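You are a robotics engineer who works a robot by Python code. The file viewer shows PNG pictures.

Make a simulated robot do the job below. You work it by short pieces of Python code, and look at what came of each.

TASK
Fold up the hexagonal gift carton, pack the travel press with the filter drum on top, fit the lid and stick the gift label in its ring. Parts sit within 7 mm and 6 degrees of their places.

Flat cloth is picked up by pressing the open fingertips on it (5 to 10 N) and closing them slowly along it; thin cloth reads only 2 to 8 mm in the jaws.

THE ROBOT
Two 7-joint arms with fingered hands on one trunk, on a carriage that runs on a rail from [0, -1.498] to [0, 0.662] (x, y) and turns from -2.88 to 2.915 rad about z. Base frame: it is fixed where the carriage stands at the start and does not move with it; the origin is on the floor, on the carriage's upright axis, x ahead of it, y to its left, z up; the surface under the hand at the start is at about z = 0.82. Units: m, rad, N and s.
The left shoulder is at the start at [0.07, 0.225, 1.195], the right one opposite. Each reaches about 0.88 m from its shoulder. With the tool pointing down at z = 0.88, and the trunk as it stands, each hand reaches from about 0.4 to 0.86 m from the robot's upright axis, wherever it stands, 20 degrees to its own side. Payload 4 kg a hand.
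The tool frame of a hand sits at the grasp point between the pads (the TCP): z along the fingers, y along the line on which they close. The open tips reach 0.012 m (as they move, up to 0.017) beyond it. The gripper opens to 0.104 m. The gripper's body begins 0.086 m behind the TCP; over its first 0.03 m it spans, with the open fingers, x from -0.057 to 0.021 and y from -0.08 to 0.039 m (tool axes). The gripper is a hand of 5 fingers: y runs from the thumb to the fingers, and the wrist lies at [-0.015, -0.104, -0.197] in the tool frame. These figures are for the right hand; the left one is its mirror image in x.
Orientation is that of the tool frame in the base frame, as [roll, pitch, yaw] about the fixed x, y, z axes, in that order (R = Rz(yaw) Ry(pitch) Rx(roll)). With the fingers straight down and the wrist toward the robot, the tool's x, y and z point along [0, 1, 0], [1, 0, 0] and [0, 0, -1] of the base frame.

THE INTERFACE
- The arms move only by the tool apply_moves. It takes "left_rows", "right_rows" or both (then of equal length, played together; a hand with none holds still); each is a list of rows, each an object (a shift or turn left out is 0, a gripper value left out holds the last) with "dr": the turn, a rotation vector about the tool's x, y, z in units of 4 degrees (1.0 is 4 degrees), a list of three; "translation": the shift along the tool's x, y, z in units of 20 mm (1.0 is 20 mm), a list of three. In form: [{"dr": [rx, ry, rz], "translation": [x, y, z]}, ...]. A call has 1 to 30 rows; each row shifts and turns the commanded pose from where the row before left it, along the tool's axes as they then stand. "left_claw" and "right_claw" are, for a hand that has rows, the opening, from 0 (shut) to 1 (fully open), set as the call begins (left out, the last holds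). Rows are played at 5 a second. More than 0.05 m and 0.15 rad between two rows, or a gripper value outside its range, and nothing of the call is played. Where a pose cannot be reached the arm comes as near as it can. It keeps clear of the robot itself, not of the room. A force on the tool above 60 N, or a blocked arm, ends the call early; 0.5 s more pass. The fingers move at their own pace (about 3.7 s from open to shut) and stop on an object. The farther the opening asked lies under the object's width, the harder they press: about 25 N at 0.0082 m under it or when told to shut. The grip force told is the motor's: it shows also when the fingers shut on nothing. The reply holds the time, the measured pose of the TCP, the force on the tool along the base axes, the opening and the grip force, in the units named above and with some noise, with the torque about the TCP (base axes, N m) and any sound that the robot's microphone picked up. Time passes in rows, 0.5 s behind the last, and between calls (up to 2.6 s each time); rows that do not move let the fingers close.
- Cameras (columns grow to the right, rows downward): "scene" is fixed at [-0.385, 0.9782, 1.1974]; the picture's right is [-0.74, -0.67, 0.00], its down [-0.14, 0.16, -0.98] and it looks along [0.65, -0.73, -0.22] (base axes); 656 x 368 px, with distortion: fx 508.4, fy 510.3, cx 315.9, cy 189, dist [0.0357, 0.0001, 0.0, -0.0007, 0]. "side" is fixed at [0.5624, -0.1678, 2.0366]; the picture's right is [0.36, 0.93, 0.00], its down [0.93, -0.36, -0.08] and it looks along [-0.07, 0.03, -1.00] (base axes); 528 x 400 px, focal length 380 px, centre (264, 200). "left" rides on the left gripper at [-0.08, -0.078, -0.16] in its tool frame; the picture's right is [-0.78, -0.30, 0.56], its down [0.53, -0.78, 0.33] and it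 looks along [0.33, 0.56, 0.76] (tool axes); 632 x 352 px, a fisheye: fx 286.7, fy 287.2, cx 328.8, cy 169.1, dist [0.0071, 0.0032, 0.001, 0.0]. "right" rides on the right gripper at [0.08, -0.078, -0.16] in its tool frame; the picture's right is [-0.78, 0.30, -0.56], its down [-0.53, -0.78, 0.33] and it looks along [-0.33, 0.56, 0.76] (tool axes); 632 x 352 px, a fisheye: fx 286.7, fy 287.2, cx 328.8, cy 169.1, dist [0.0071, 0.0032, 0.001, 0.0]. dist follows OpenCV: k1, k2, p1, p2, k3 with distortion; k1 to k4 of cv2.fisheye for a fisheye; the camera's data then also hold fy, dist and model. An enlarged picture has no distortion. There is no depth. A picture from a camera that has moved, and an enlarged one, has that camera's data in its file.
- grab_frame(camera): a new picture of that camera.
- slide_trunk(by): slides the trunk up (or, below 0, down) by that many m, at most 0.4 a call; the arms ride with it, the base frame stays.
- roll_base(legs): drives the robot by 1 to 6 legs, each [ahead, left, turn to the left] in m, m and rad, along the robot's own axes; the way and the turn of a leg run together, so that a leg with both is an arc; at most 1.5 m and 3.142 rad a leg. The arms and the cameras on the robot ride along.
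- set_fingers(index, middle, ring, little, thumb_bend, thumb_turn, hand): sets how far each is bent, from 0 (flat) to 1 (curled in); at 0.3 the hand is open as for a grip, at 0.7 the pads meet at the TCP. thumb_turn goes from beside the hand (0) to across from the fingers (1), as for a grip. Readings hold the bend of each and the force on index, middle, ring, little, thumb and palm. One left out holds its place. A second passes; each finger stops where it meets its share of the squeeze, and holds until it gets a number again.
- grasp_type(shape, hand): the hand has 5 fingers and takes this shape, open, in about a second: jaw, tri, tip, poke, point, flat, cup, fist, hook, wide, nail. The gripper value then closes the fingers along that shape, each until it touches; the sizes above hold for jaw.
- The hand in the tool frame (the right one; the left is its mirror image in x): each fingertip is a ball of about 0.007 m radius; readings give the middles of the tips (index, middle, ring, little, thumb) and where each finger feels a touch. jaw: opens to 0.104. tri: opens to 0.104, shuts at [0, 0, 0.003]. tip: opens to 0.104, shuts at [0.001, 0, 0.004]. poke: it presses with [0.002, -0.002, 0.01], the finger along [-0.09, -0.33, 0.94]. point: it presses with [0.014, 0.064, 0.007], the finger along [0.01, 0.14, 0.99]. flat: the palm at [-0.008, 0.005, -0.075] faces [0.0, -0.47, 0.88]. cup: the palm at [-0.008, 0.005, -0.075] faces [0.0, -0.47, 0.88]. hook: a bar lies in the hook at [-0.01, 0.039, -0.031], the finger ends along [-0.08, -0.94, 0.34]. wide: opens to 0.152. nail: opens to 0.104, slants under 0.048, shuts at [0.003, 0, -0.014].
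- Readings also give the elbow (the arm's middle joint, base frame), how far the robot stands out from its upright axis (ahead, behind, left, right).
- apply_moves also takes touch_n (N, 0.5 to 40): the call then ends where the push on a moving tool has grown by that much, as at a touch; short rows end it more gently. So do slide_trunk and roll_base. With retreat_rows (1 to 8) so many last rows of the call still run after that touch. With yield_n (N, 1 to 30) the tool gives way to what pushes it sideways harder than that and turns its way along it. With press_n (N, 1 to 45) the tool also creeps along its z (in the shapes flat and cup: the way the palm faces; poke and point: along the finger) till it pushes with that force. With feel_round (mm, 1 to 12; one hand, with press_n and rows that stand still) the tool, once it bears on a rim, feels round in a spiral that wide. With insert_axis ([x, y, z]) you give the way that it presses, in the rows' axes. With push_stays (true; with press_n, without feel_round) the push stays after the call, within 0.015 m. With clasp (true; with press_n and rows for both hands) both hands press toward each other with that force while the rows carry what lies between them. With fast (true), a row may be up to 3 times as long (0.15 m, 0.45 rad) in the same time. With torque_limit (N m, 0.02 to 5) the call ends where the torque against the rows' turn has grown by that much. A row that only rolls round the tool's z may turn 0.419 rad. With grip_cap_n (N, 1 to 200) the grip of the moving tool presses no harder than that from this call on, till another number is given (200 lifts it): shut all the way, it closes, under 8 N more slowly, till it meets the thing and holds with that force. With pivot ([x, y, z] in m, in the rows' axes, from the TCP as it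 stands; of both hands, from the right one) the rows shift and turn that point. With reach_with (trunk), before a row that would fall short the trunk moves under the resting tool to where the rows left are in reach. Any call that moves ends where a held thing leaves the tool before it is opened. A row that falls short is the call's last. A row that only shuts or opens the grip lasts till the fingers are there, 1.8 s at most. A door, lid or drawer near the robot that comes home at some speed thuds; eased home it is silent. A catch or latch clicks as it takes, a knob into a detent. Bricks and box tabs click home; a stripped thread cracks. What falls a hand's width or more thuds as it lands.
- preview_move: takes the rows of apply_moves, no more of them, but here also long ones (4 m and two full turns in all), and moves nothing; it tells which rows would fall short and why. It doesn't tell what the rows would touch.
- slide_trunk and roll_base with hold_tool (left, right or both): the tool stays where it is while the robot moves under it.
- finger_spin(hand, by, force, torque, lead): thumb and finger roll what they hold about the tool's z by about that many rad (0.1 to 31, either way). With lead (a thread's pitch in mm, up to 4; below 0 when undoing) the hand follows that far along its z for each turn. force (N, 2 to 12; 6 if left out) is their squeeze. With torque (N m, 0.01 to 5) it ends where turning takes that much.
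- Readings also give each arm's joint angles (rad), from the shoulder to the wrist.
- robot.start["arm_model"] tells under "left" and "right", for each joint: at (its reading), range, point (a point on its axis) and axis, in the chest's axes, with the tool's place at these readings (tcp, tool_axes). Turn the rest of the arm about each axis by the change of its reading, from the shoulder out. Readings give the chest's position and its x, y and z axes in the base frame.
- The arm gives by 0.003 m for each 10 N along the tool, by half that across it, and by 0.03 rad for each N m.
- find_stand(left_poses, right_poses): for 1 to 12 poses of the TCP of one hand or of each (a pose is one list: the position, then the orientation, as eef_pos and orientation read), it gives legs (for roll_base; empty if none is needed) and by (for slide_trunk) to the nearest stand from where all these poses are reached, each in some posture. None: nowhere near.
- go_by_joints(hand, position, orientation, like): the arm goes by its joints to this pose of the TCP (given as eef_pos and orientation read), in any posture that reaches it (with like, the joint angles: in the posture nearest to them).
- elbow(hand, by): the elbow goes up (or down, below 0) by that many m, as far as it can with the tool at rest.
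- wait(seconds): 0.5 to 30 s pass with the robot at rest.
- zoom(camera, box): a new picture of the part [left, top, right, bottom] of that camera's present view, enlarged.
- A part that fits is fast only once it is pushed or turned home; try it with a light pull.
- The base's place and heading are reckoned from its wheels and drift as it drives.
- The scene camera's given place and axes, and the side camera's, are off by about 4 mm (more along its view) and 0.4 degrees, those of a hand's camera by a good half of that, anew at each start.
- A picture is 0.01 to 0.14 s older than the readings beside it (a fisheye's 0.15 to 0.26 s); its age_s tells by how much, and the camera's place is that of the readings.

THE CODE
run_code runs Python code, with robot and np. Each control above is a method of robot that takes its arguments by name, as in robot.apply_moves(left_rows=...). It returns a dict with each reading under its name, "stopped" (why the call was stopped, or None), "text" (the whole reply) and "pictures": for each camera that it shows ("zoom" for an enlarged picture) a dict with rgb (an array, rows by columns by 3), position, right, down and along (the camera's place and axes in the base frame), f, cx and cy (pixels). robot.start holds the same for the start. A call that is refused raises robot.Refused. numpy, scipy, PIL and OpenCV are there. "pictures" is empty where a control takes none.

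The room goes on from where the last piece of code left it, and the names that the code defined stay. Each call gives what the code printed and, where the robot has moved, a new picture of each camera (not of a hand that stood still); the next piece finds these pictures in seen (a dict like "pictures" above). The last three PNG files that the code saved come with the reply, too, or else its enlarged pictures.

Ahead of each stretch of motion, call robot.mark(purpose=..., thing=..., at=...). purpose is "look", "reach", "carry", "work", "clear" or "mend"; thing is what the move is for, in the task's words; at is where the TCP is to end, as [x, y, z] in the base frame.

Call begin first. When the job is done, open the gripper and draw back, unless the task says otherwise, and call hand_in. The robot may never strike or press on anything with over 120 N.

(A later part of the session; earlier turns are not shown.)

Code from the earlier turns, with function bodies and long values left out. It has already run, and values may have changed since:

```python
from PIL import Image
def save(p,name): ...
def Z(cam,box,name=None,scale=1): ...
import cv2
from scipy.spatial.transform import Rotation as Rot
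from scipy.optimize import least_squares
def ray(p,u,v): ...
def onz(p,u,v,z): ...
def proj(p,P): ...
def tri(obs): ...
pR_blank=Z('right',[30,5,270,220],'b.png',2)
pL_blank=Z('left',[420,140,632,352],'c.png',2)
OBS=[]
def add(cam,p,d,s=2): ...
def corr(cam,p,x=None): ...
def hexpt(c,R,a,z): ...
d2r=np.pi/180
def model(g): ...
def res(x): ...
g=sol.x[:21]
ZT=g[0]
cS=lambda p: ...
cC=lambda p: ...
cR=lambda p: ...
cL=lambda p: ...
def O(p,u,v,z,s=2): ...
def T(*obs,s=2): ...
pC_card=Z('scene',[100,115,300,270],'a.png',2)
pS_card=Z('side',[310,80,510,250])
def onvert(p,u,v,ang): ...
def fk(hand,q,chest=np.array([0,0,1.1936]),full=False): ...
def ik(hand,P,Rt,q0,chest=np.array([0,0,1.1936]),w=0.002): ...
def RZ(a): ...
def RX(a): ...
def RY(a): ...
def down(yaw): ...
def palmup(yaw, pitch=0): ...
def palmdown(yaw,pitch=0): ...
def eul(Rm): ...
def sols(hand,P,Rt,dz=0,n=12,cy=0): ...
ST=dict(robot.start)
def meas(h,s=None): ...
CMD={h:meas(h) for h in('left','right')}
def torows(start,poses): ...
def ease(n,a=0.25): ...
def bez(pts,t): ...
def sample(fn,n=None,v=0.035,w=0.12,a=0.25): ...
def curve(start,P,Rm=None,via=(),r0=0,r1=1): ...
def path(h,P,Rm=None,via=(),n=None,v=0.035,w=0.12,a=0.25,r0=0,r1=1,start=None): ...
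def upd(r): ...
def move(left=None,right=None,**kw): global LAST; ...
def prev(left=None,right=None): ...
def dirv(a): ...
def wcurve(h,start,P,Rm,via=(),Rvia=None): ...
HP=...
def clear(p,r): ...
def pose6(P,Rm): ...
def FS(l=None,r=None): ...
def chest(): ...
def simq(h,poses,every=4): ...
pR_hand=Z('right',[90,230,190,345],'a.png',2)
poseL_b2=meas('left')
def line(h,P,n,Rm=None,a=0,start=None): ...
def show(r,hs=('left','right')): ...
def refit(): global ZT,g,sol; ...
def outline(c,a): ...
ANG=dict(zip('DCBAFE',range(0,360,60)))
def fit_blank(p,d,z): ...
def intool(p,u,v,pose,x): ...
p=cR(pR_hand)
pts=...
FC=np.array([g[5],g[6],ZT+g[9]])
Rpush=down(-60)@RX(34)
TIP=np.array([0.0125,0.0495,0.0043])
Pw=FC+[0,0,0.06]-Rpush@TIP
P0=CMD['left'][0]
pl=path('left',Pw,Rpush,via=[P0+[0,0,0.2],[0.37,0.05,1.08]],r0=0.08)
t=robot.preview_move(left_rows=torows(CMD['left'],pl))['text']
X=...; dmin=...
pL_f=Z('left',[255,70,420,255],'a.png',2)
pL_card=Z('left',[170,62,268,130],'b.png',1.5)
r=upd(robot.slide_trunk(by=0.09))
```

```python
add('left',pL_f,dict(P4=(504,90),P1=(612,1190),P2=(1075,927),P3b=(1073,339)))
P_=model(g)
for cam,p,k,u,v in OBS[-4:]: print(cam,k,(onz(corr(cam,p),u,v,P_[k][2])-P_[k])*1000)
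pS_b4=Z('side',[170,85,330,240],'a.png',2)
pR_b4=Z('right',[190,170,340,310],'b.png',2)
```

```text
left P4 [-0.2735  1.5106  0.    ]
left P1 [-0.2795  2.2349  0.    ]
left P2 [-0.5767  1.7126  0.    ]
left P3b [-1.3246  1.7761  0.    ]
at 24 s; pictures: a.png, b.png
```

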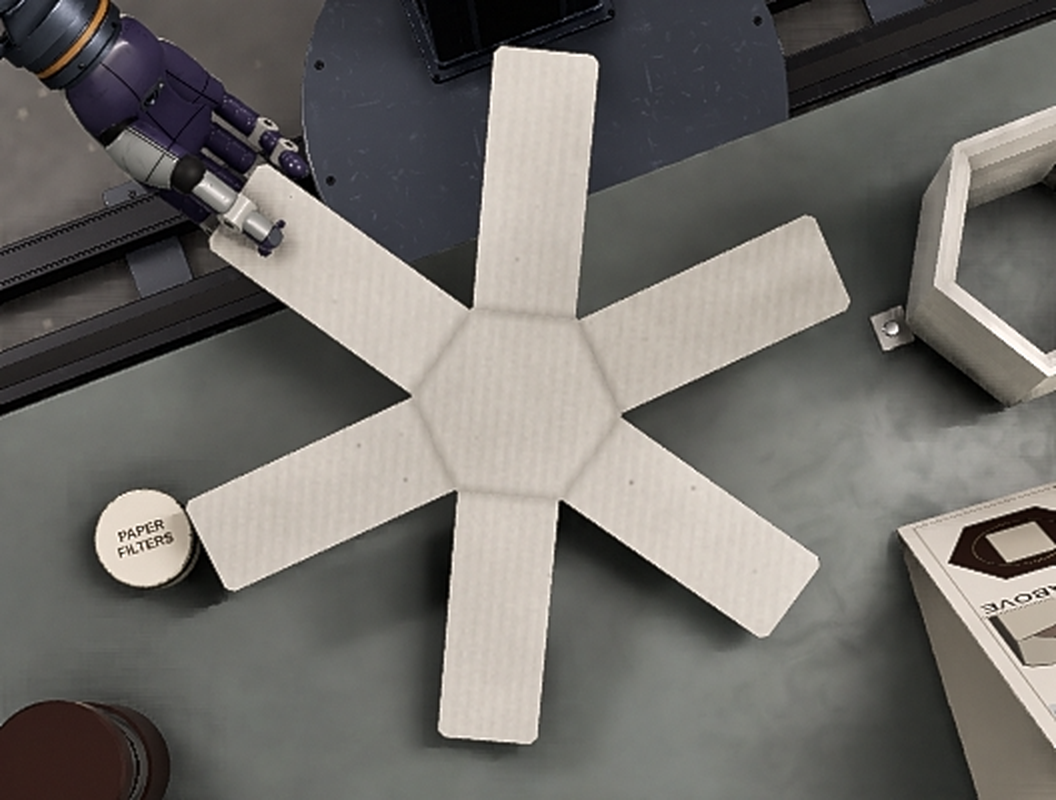

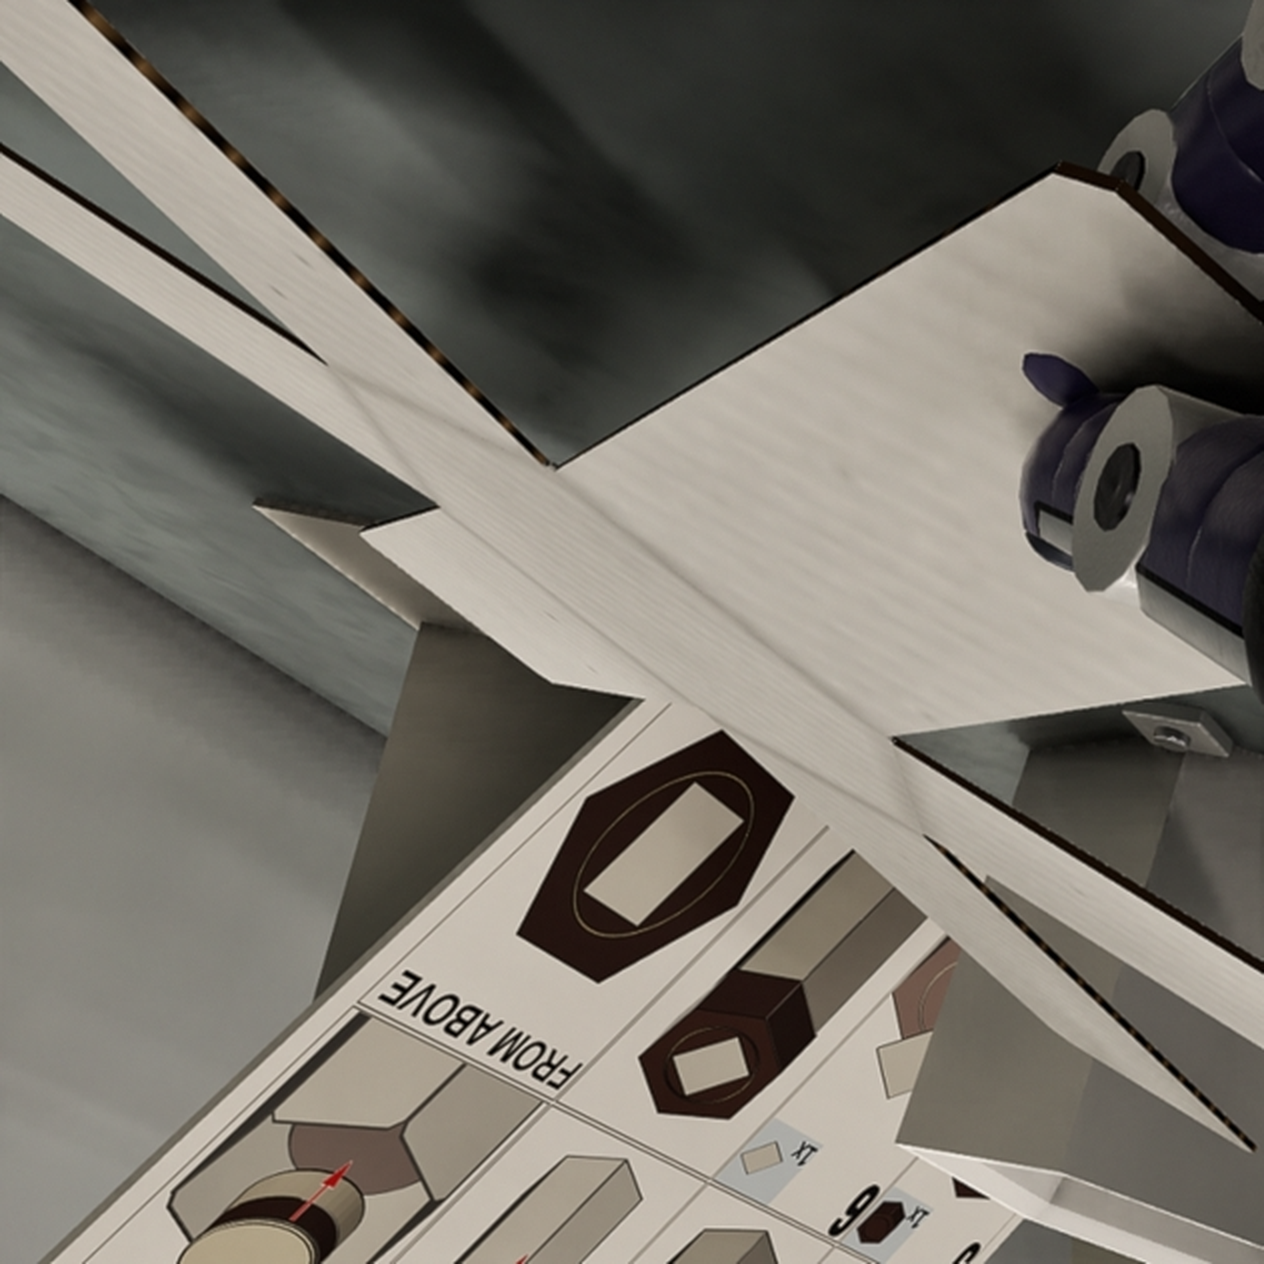

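```python
refit();FC=np.array([g[5],g[6],ZT+g[9]])
def fit6(obs,x0):
    def f(x):
        Rm=Rot.from_rotvec(x[3:]).as_matrix();r=[]
        for p,d in obs:
            for k,uv in d.items():
                X=x[:3]+Rm@hexpt([0,0],0.0618,ANG[k]*d2r,0);o,dd=ray(p,uv[0]/2,uv[1]/2)
                r+=list(np.cross(X-o,dd))
        return np.array(r)*1000
    s=least_squares(f,x0);return s.x[:3],Rot.from_rotvec(s.x[3:]).as_matrix(),np.abs(s.fun).max()
cB,RB,e=fit6([(cS(pS_b4),dict(A=(473,308),B=(579,319),C=(622,414),D=(560,499),E=(455,490),F=(412,396))),(cR(pR_b4),dict(F=(553,467),A=(893,740),E=(326,362),D=(438,507),B=(925,835)))],[.37,-.14,.88,0,0,0])
print(cB,Rot.from_matrix(RZ(-31)@RB@RZ(31)).as_euler('xyz',degrees=True),e)
Pm,Rm=meas('right')
def hand_for(c,Rb):  # tool pose for a wanted pose of the blank
    Rt=Rb@RB.T@Rm;return np.array(c)-Rt@(Rm.T@(cB-Pm)),Rt
tgt=FC+[-0.016,0,0.025]
fb=curve((cB,RB),tgt,RZ(30),via=[cB+[0,0,0.13],[0.37,0.0,0.99]],r1=0.6)
bp=sample(fb,v=0.028,w=0.07)
pr=[hand_for(*b) for b in bp]
dP=CMD['right'][0]-Pm;dR=Rm.T@CMD['right'][1]
pr=[(p+dP,r@dR) for p,r in pr]
OL=outline(np.zeros(3),0)
c1=T((cR(pR_blank),414,705),(cL(pL_blank),267,476),(cL(pL_card),890*2/1.5,276*2/1.5),(cS(pS_b4),1075,478))[0]
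c1=T((cR(pR_blank),414,705),(cL(pL_blank),267,476),(cL(pL_card),890*2/1.5,276*2/1.5))[0]
c2=T((cR(pR_blank),509,135),(cC(pC_card),942,38),(cS(pS_card),270,726))[0];c3=T((cC(pC_card),396,720),(cS(pS_card),694,335))[0]
nC=np.cross(c2-c1,c3-c1);nC/=np.linalg.norm(nC);print(c1,c2,c3,nC)
for (c,Rb),(p,r_) in zip(bp,pr):
    X=c+OL@Rb.T;near=np.linalg.norm(X[:,:2]-FC[:2],axis=1)<0.09;oc=X[:,1]>0.035
    print(c.round(3),p.round(3),'former',(X[near,2].min()-FC[2]).round(3) if near.any() else None,'card',((X[oc]-c1)@nC).min().round(3) if oc.any() else None)
X=FC+OL@RZ(30).T;print('card clearance when centred',((X-c1)@nC).min())
simq('right',pr,4)
prev(right=pr+[hand_for(FC+[-0.016,0,0.0],RZ(30))])
```

```text
{'zt': 0.8205, 'bx': 0.4821, 'by': -0.1981, 'bR': 0.0621, 'ba': 0.022, 'fx': 0.394, 'fy': 0.1919, 'fR': 0.0841, 'fa': -0.0002, 'fh': 0.11, 'kx': 0.4678, 'ky': -0.6368, 'kR': 0.0662, 'ka': 0.064, 'kh': 0.0314, 'lx': 0.6849, 'ly': -0.5955, 'lz': 0.8961, 'la': 0.3834, 'll': 0.0604, 'lw': 0.046}
scene [-0.0005 -0.0034 -0.009 ] [ 0.3687 -0.1454  0.0732]
side [ 0.0017  0.0026 -0.0095] [-0.2269  0.1578  0.0803]
left [-0.0013 -0.0006  0.0045] [-0.0839 -0.2387  0.1304]
right [ 0.0001 -0.0013  0.005 ] [-0.0215  0.0414  0.1391]
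rms 0.5554728411009688
[ 0.3667 -0.1398  0.8992] [11.3497  8.7341  4.4805] 2.6386314106974504
[0.5133 0.0554 0.8244] [0.6646 0.0433 1.0859] [0.5464 0.4738 0.8261] [-0.8623  0.0661  0.5021]
[ 0.367 -0.14   0.902] [ 0.225 -0.242  0.914] former None card 0.153
[ 0.367 -0.139  0.91 ] [ 0.226 -0.244  0.921] former None card 0.16
[ 0.367 -0.138  0.924] [ 0.229 -0.247  0.932] former None card 0.172
[ 0.367 -0.133  0.94 ] [ 0.234 -0.248  0.945] former None card 0.187
[ 0.367 -0.124  0.957] [ 0.241 -0.246  0.959] former None card 0.199
[ 0.367 -0.11   0.972] [ 0.249 -0.239  0.97 ] former None card 0.07
[ 0.368 -0.091  0.981] [ 0.257 -0.227  0.976] former None card 0.064
[ 0.369 -0.068  0.987] [ 0.267 -0.211  0.978] former None card 0.077
[ 0.369 -0.041  0.989] [ 0.277 -0.19   0.977] former 0.056 card 0.09
[ 0.37  -0.013  0.988] [ 0.286 -0.167  0.974] former 0.057 card 0.1
[0.371 0.014 0.986] [ 0.289 -0.14   0.971] former 0.055 card 0.028
[0.372 0.042 0.982] [ 0.29  -0.113  0.968] former 0.052 card 0.025
[0.373 0.069 0.978] [ 0.291 -0.086  0.963] former 0.047 card 0.022
[0.374 0.097 0.973] [ 0.292 -0.058  0.958] former 0.043 card 0.02
[0.375 0.124 0.968] [ 0.293 -0.031  0.953] former 0.038 card 0.019
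[0.376 0.148 0.963] [ 0.294 -0.007  0.949] former 0.033 card 0.017
[0.377 0.167 0.96 ] [0.295 0.013 0.945] former 0.029 card 0.016
[0.378 0.181 0.957] [0.295 0.026 0.943] former 0.027 card 0.015
[0.378 0.189 0.956] [0.295 0.034 0.941] former 0.025 card 0.015
[0.378 0.192 0.955] [0.296 0.037 0.941] former 0.025 card 0.014
card clearance when centred -0.011876134207760363
0 [ 0.225 -0.242  0.914] [-0.98  0.18  0.19  1.88  1.65 -0.56  1.38] 0.0 [[-0.195, -0.288, 1.221], [0.048, -0.333, 1.017]]
4 [ 0.241 -0.246  0.959] [-0.99  0.27  0.24  1.97  1.7  -0.66  1.36] 0.0 [[-0.191, -0.32, 1.229], [0.071, -0.361, 1.05]]
8 [ 0.277 -0.19   0.977] [-0.84  0.34  0.13  1.97  1.65 -0.74  1.29] 0.0 [[-0.155, -0.34, 1.197], [0.129, -0.342, 1.048]]
12 [ 0.291 -0.086  0.963] [-0.73  0.22 -0.09  1.95  1.38 -0.66  1.36] 0.0 [[-0.136, -0.296, 1.163], [0.151, -0.247, 1.029]]
16 [0.295 0.013 0.945] [-0.67  0.02 -0.25  1.86  1.13 -0.58  1.39] 0.0 [[-0.125, -0.228, 1.146], [0.155, -0.149, 1.011]]
19 [0.296 0.037 0.941] [-0.66 -0.03 -0.28  1.82  1.08 -0.56  1.39] 0.0 [[-0.121, -0.21, 1.143], [0.156, -0.125, 1.007]]
right_rows 21 max step 0.027727178724562367 0.06931691686283036
every row is in reach
right fingertips at the last pose, as now bent (base frame): [[0.302, 0.038, 0.91], [0.286, 0.047, 0.908], [0.27, 0.051, 0.908], [0.253, 0.05, 0.901], [0.294, 0.04, 0.919]]
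at 24 s; pictures: scene, side
```

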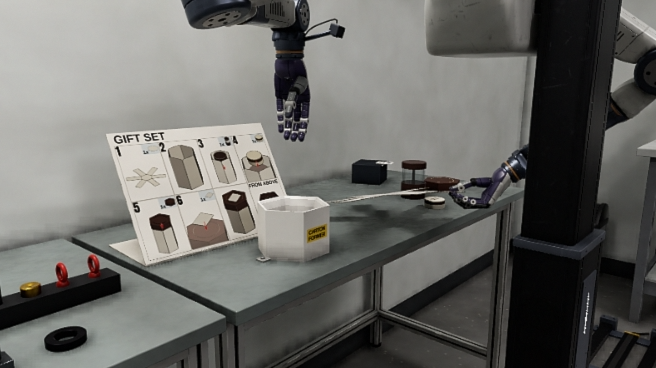

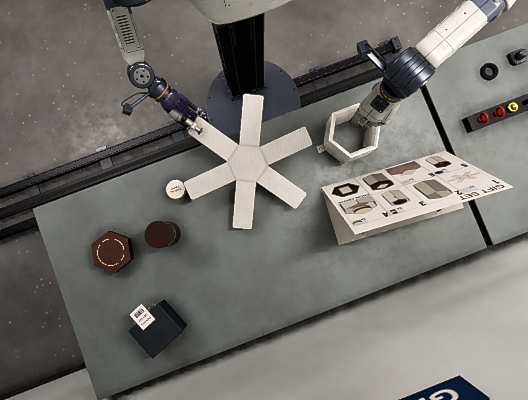

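```python
def draw(p,Ps,name,s=2,cols=[(255,0,0),(0,255,0),(0,128,255),(255,255,0)]):
    im=np.array(Image.fromarray(p['rgb']).resize((int(p['rgb'].shape[1]*s),int(p['rgb'].shape[0]*s)),Image.LANCZOS))
    for P,c in zip(Ps,cols):
        for u,v in proj(p,P)*s:
            if abs(u)<5000 and abs(v)<5000: cv2.circle(im,(int(round(u)),int(round(v))),2,c,-1)
    Image.fromarray(im).save(name)
draw(cC(Z('scene',[320,130,520,260])),[cB+OL@RB.T],'a.png')
draw(cS(Z('side',[170,85,330,240])),[cB+OL@RB.T],'b.png')
```

```text
at 24 s; pictures: a.png, b.png
```

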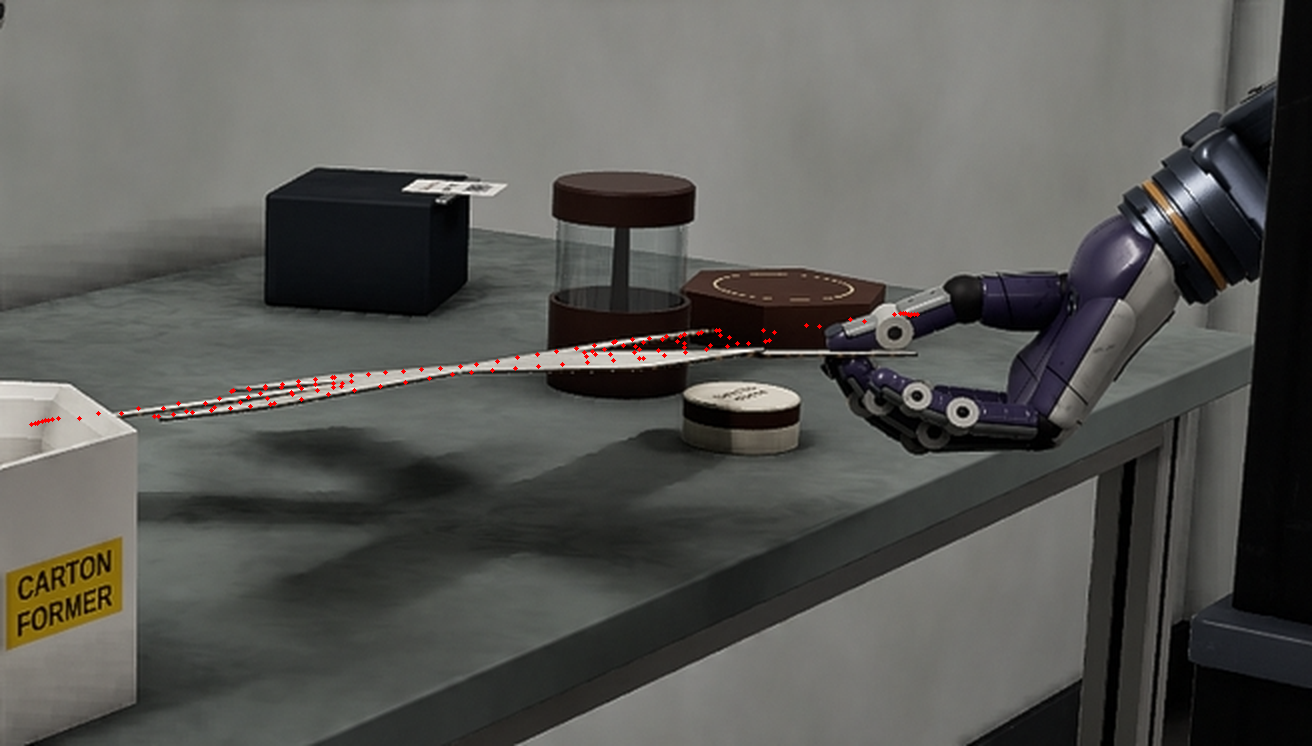

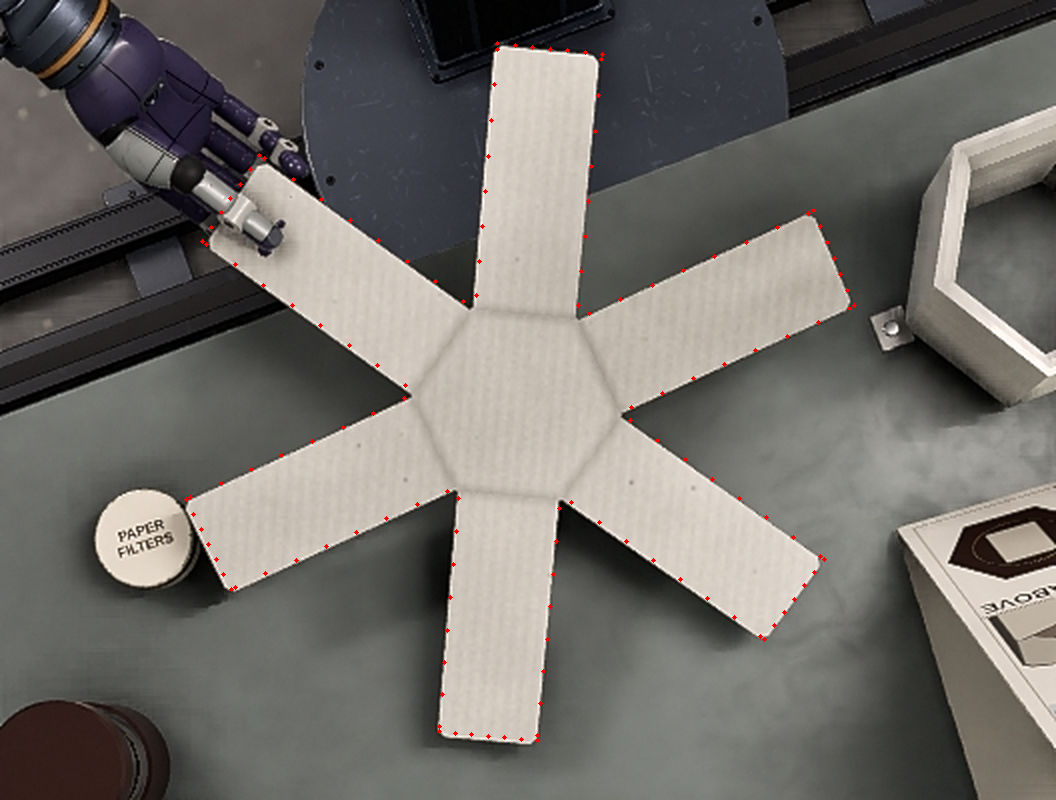

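```python
tgt=FC+[-0.016,0,0.028]
bp=sample(curve((cB,RB),tgt,RZ(30),via=[cB+[0,0,0.13],[0.37,0.0,0.995]],r1=0.6),v=0.028,w=0.07)
pr=[(p+dP,r@dR) for p,r in [hand_for(*b) for b in bp]]
robot.mark(purpose='carry',thing='gift carton blank',at=pr[-1][0].tolist())
r=move(right=pr)
pC_5=Z('scene',[200,150,400,265]);draw(cC(pC_5),[tgt+OL@RZ(30).T],'a.png')
pS_5=Z('side',[260,45,440,210]);draw(cS(pS_5),[tgt+OL@RZ(30).T],'b.png')
pL_5=Z('left',[280,80,430,230],'c.png',2)
```

```text
t 28.4 stopped: None
right joints allow a turn about the tool's z of: [2.793, -6.283] | trunk travel left (down, up): [-0.919, 0.021] | chest position: [0.0007, 0.0007, 1.4242]
right pos [0.2942 0.0366 0.9427] err [-1.4 -0.5 -1.1] rot err deg [-0.28 -0.01  0.15]
    orientation: [-1.408, -0.189, -0.578] | contact_force: [-0.5, 0.1, -1.1] | torque: [-0.03, 0.01, -0.04] | opening: 0.0 | finger_force: 24.9 | shape: jaw | bend: [0.7, 0.71, 0.71, 0.71, 0.7, 1.0] | finger forces: [15.6, 4.9, 2.3, 0.0, 22.5, 0.1] | fingertips: [[0.0051, 0.0074, 0.0039], [-0.0105, 0.0048, 0.0032], [-0.0268, 0.0021, 0.0008], [-0.0409, 0.0036, -0.0119], [0.0001, -0.003, 0.0037]] | touch: [[0.0062, 0.0023, 0.0043], [-0.009, 0.0002, 0.0029], [-0.0256, -0.0035, -0.0005], -, [-0.0006, -0.0002, 0.0024]] | joint angles: [-0.576, 0.19, -0.483, 1.831, 0.967, -0.351, 1.705] | elbow: [-0.0965, -0.2789, 1.1329]
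at 28 s; pictures: scene, right, side, a.png, b.png, c.png
```

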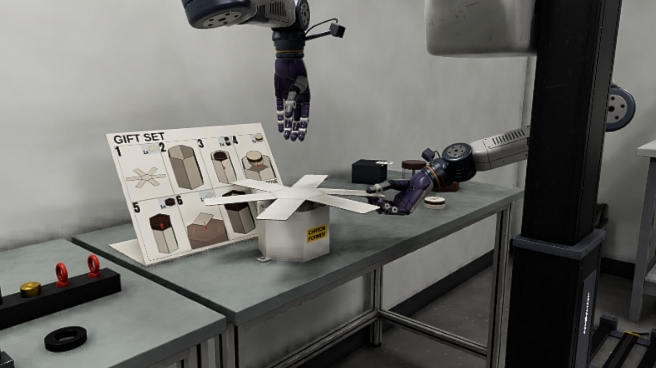

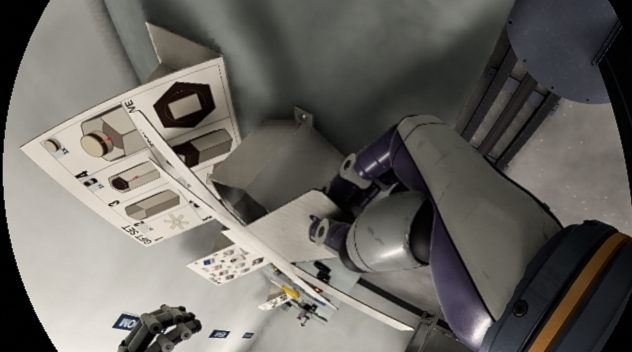

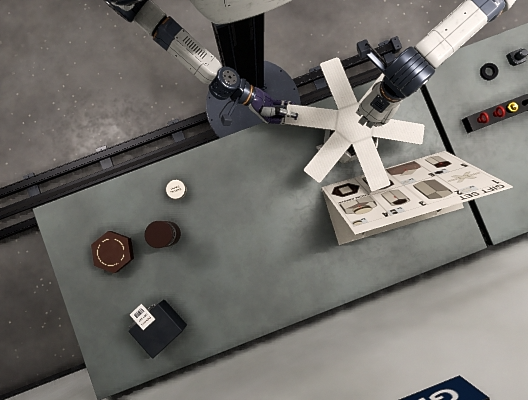

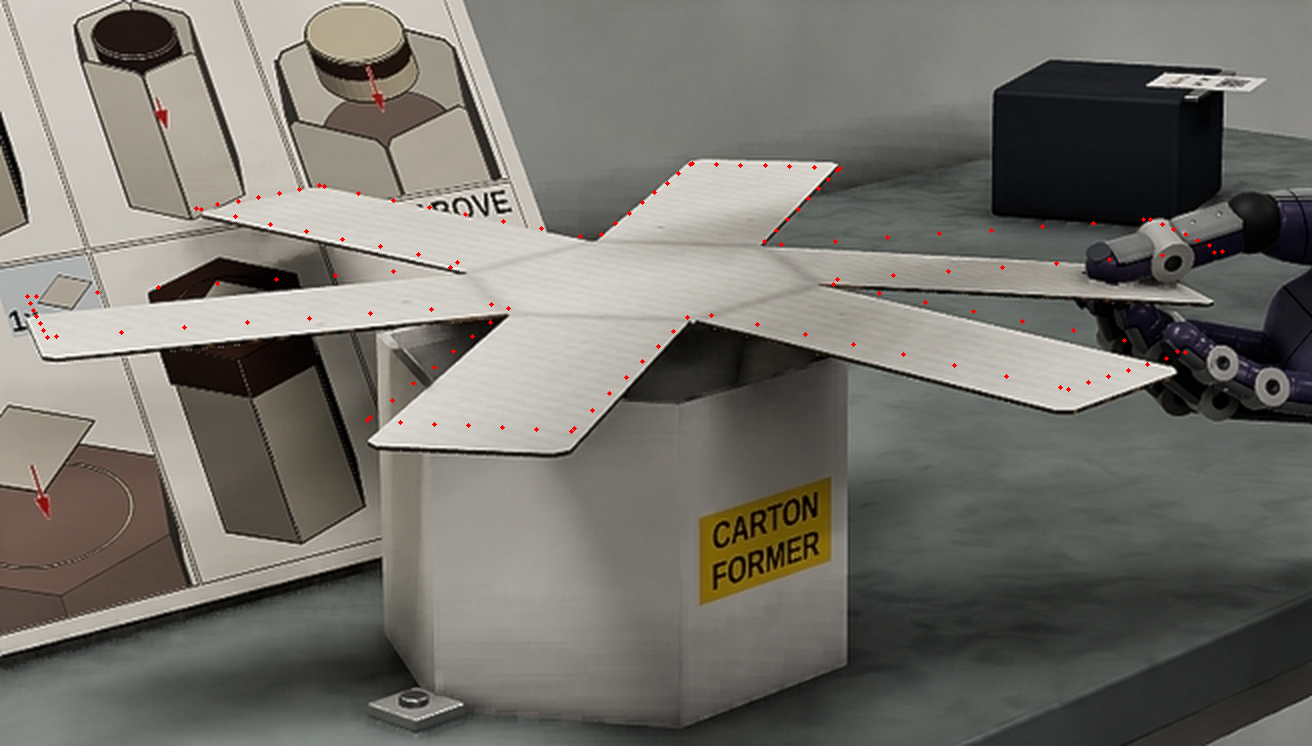

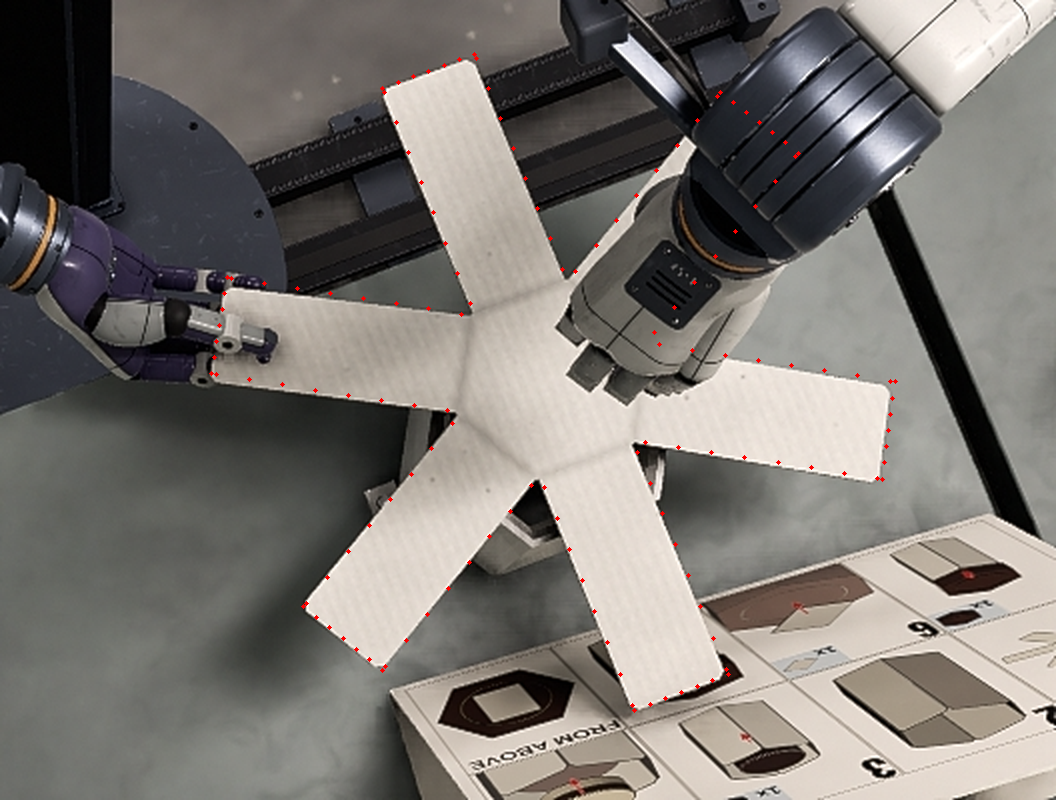

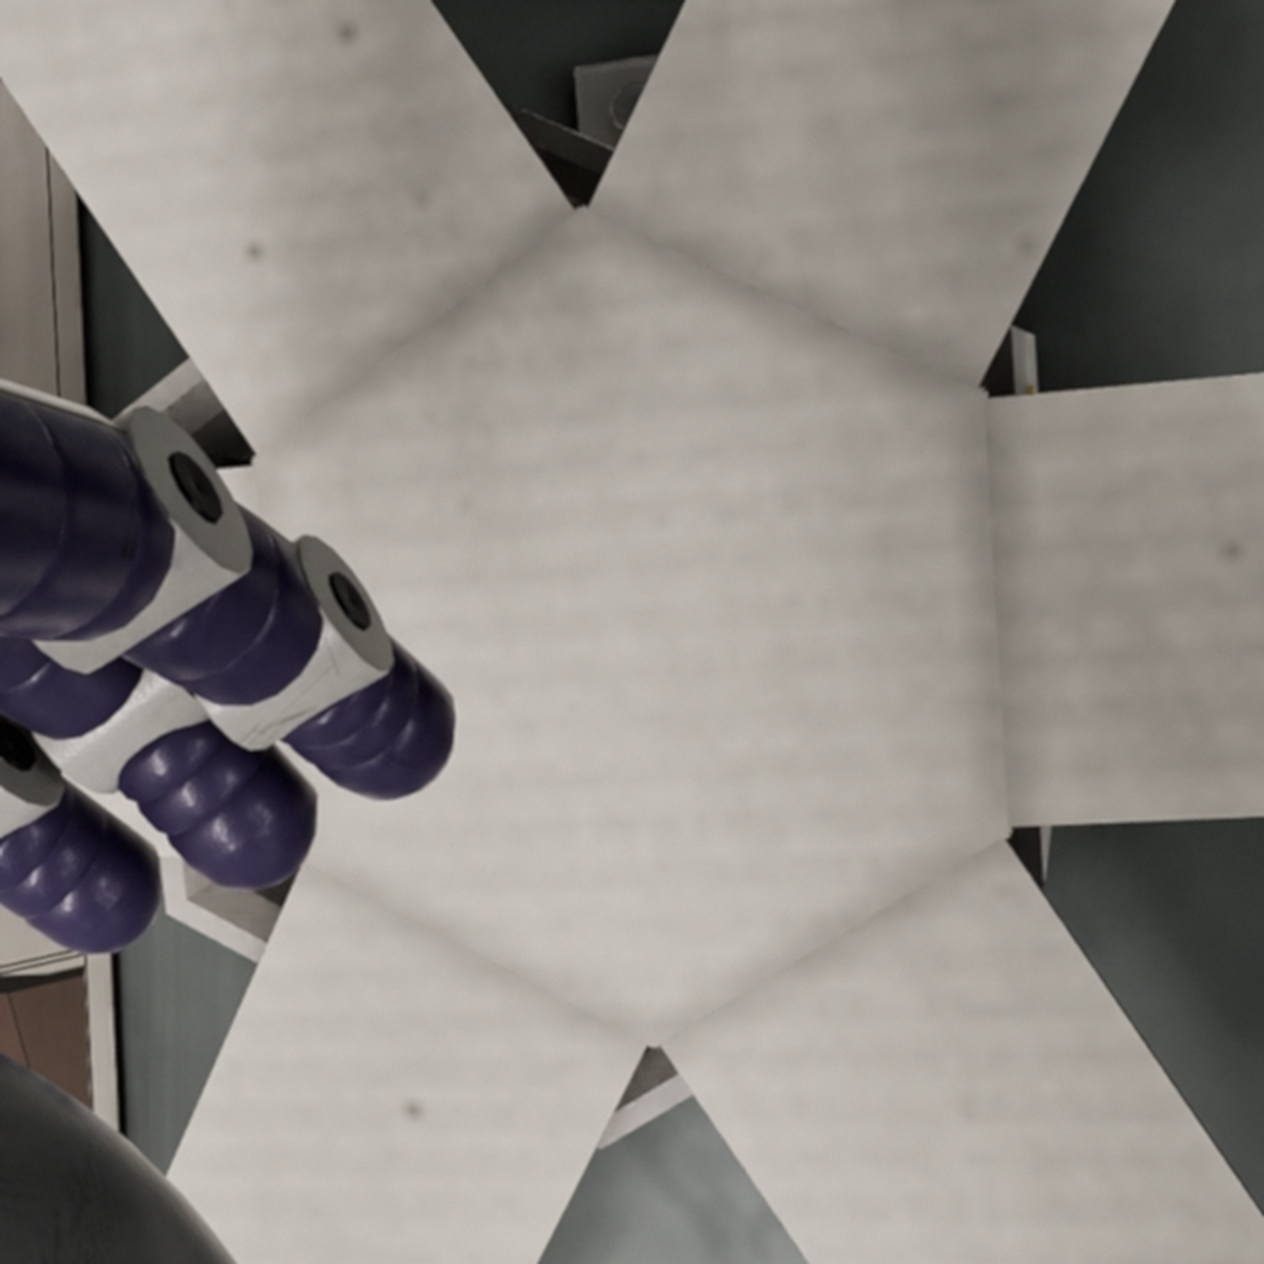

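```python
cB,RB,e=fit6([(cL(pL_5),dict(F=(582,206),A=(984,392),B=(1010,833),C=(654,1046),E=(253,459))),(cC(pC_5),dict(B=(692,319),C=(510,313),D=(466,272),E=(596,241),F=(762,244),A=(819,284))),(cS(pS_5),dict(A=(472,315),F=(455,412),E=(539,479),D=(633,443),B=(567,279)))],[.38,.19,.95,0,0,0.52])
print(cB-FC,Rot.from_matrix(RZ(-60)@RB@RZ(30)).as_euler('xyz',degrees=True),e)
Pm,Rm=meas('right')
loc=RZ(-30)@RB.T@(Pm+Rm@[0,0,0.003]-cB);print('pinch in blank frame',loc)
bend=np.degrees(np.arctan2(-(loc[2]+0.0007),-loc[0]-0.0534));print('crease',bend)
cr=np.array([-0.0534,0,0])
Rfl=RB@RZ(30)@RY(-bend);Ofl=cB+RB@RZ(30)@cr
print('pinch in flap frame',Rfl.T@(Pm+Rm@[0,0,0.003]-Ofl))
Rfl2=RZ(60);Ofl2=FC+[0,0,0.0022]+RZ(60)@cr
Rt=Rfl2@Rfl.T@Rm;Pt=Ofl2+Rfl2@Rfl.T@(Pm-Ofl);print(Pt)
dP=CMD['right'][0]-Pm;dR=Rm.T@CMD['right'][1]
pr=path('right',Pt+dP,Rt@dR,n=9)
Pl=FC+[0,0,0.008+0.0014+0.009]-Rpush@TIP
pl=path('left',Pl+[0.001,0,0],n=9)
t=robot.preview_move(left_rows=torows(CMD['left'],pl),right_rows=torows(CMD['right'],pr))['text'];print(t)
if 'every row' in t and e<3 and abs((Rfl.T@(Pm-Ofl))[2])<0.002:
    r=upd(robot.set_fingers(thumb_bend=0.92,hand='left'));show(r,['left'])
    robot.mark(purpose='carry',thing='gift carton blank',at=Pt.tolist())
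    r=move(left=pl,right=pr)
    tgt=FC+[0,0,.0014]
    pC_6=Z('scene',[200,130,400,265]);draw(cC(pC_6),[tgt+OL@RZ(30).T],'a.png')
    pS_6=Z('side',[260,45,440,210]);draw(cS(pS_6),[tgt+OL@RZ(30).T],'b.png')
    pL_6=Z('left',[230,70,420,280],'c.png',2)
```

```text
[-0.0153 -0.0015  0.0264] [-0.9107  1.4612 -0.2795] 2.430970398905781
pinch in blank frame [-0.1721 -0.0044 -0.0181]
crease 8.359264830215507
pinch in flap frame [-0.1201 -0.0044 -0.0007]
[0.3095 0.037  0.9318]
every row is in reach
left fingertips at the last pose, as now bent (base frame): [[0.377, 0.185, 0.949], [0.392, 0.193, 0.949], [0.408, 0.198, 0.952], [0.426, 0.199, 0.964], [0.343, 0.256, 1.004]]
right fingertips at the last pose, as now bent (base frame): [[0.317, 0.038, 0.926], [0.303, 0.045, 0.925], [0.286, 0.052, 0.925], [0.268, 0.049, 0.92], [0.31, 0.041, 0.936]]
t 29.6 stopped: None
trunk travel left (down, up): [-0.919, 0.021] | chest position: [0.0007, 0.0007, 1.4242]
left pos [0.3619 0.2175 1.1091] err [-0.5 -0.7 -0.3] rot err deg [ 0.38  0.16 -0.03]
    orientation: [-2.541, -0.001, 0.523] | contact_force: [-1.1, 0.2, 0.9] | mean force: [-0.1, -0.04, -0.07] | torque: [-0.02, 0.06, -0.02] | opening: 0.0171 | finger_force: 0.1 | shape: fingers | bend: [0.39, 0.39, 0.39, 0.38, 0.91, 0.95] | finger forces: [0.0, 0.0, 0.0, 0.0, 0.0, 0.1] | fingertips: [[-0.0063, 0.0472, 0.004], [0.0113, 0.0479, 0.0054], [0.0267, 0.0487, 0.0006], [0.0425, 0.0491, -0.0146], [-0.0114, 0.0275, -0.02]] | joint angles: [1.082, 0.974, -1.339, 2.213, 1.241, -1.545, 0.157] | elbow: [0.2545, 0.4937, 1.3313]
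t 31.9 stopped: None
left joints allow a turn about the tool's z of: [3.316, -2.443] | right joints allow a turn about the tool's z of: [2.793, -6.283] | trunk travel left (down, up): [-0.919, 0.021] | chest position: [0.0006, 0.0007, 1.4244]
left pos [0.3631 0.2195 0.9793] err [-1.7  0.3 -0.8] rot err deg [ 0.38  0.16 -0.03]
    orientation: [-2.541, -0.001, 0.523] | contact_force: [0.1, -0.6, -0.6] | torque: [0.03, 0.0, -0.01] | opening: 0.0158 | finger_force: 0.1 | shape: fingers | bend: [0.39, 0.39, 0.39, 0.38, 0.96, 0.83] | finger forces: [0.0, 0.0, 0.0, 0.0, 0.0, 0.0] | fingertips: [[-0.0063, 0.0472, 0.004], [0.0113, 0.0479, 0.0054], [0.0267, 0.0487, 0.0006], [0.0425, 0.0491, -0.0146], [-0.0028, 0.0208, -0.011]] | joint angles: [0.874, 0.904, -1.466, 2.002, 0.986, -1.309, 0.094] | elbow: [0.2442, 0.4803, 1.2807]
right pos [0.3074 0.0392 0.9314] err [-3.5  1.8 -1.5] rot err deg [-0.17 -0.06  0.36]
    orientation: [-1.529, -0.178, -0.549] | contact_force: [0.3, -0.1, -0.4] | torque: [-0.05, -0.01, 0.01] | opening: 0.0 | finger_force: 24.9 | shape: jaw | bend: [0.7, 0.71, 0.71, 0.71, 0.7, 1.0] | finger forces: [15.0, 4.5, 2.7, 0.1, 22.3, 0.0] | fingertips: [[0.0051, 0.0074, 0.0039], [-0.0105, 0.0048, 0.0032], [-0.0268, 0.0021, 0.0008], [-0.0409, 0.0036, -0.0119], [0.0001, -0.003, 0.0037]] | touch: [[0.0065, 0.0024, 0.0036], [-0.0092, -0.0005, 0.0027], [-0.0257, -0.0036, 0.0005], -, [-0.0009, -0.0003, 0.0031]] | joint angles: [-0.541, 0.152, -0.469, 1.855, 0.62, -0.482, 2.019] | elbow: [-0.0892, -0.2696, 1.129]
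at 32 s; pictures: scene, right, left, side, a.png, b.png, c.png
```

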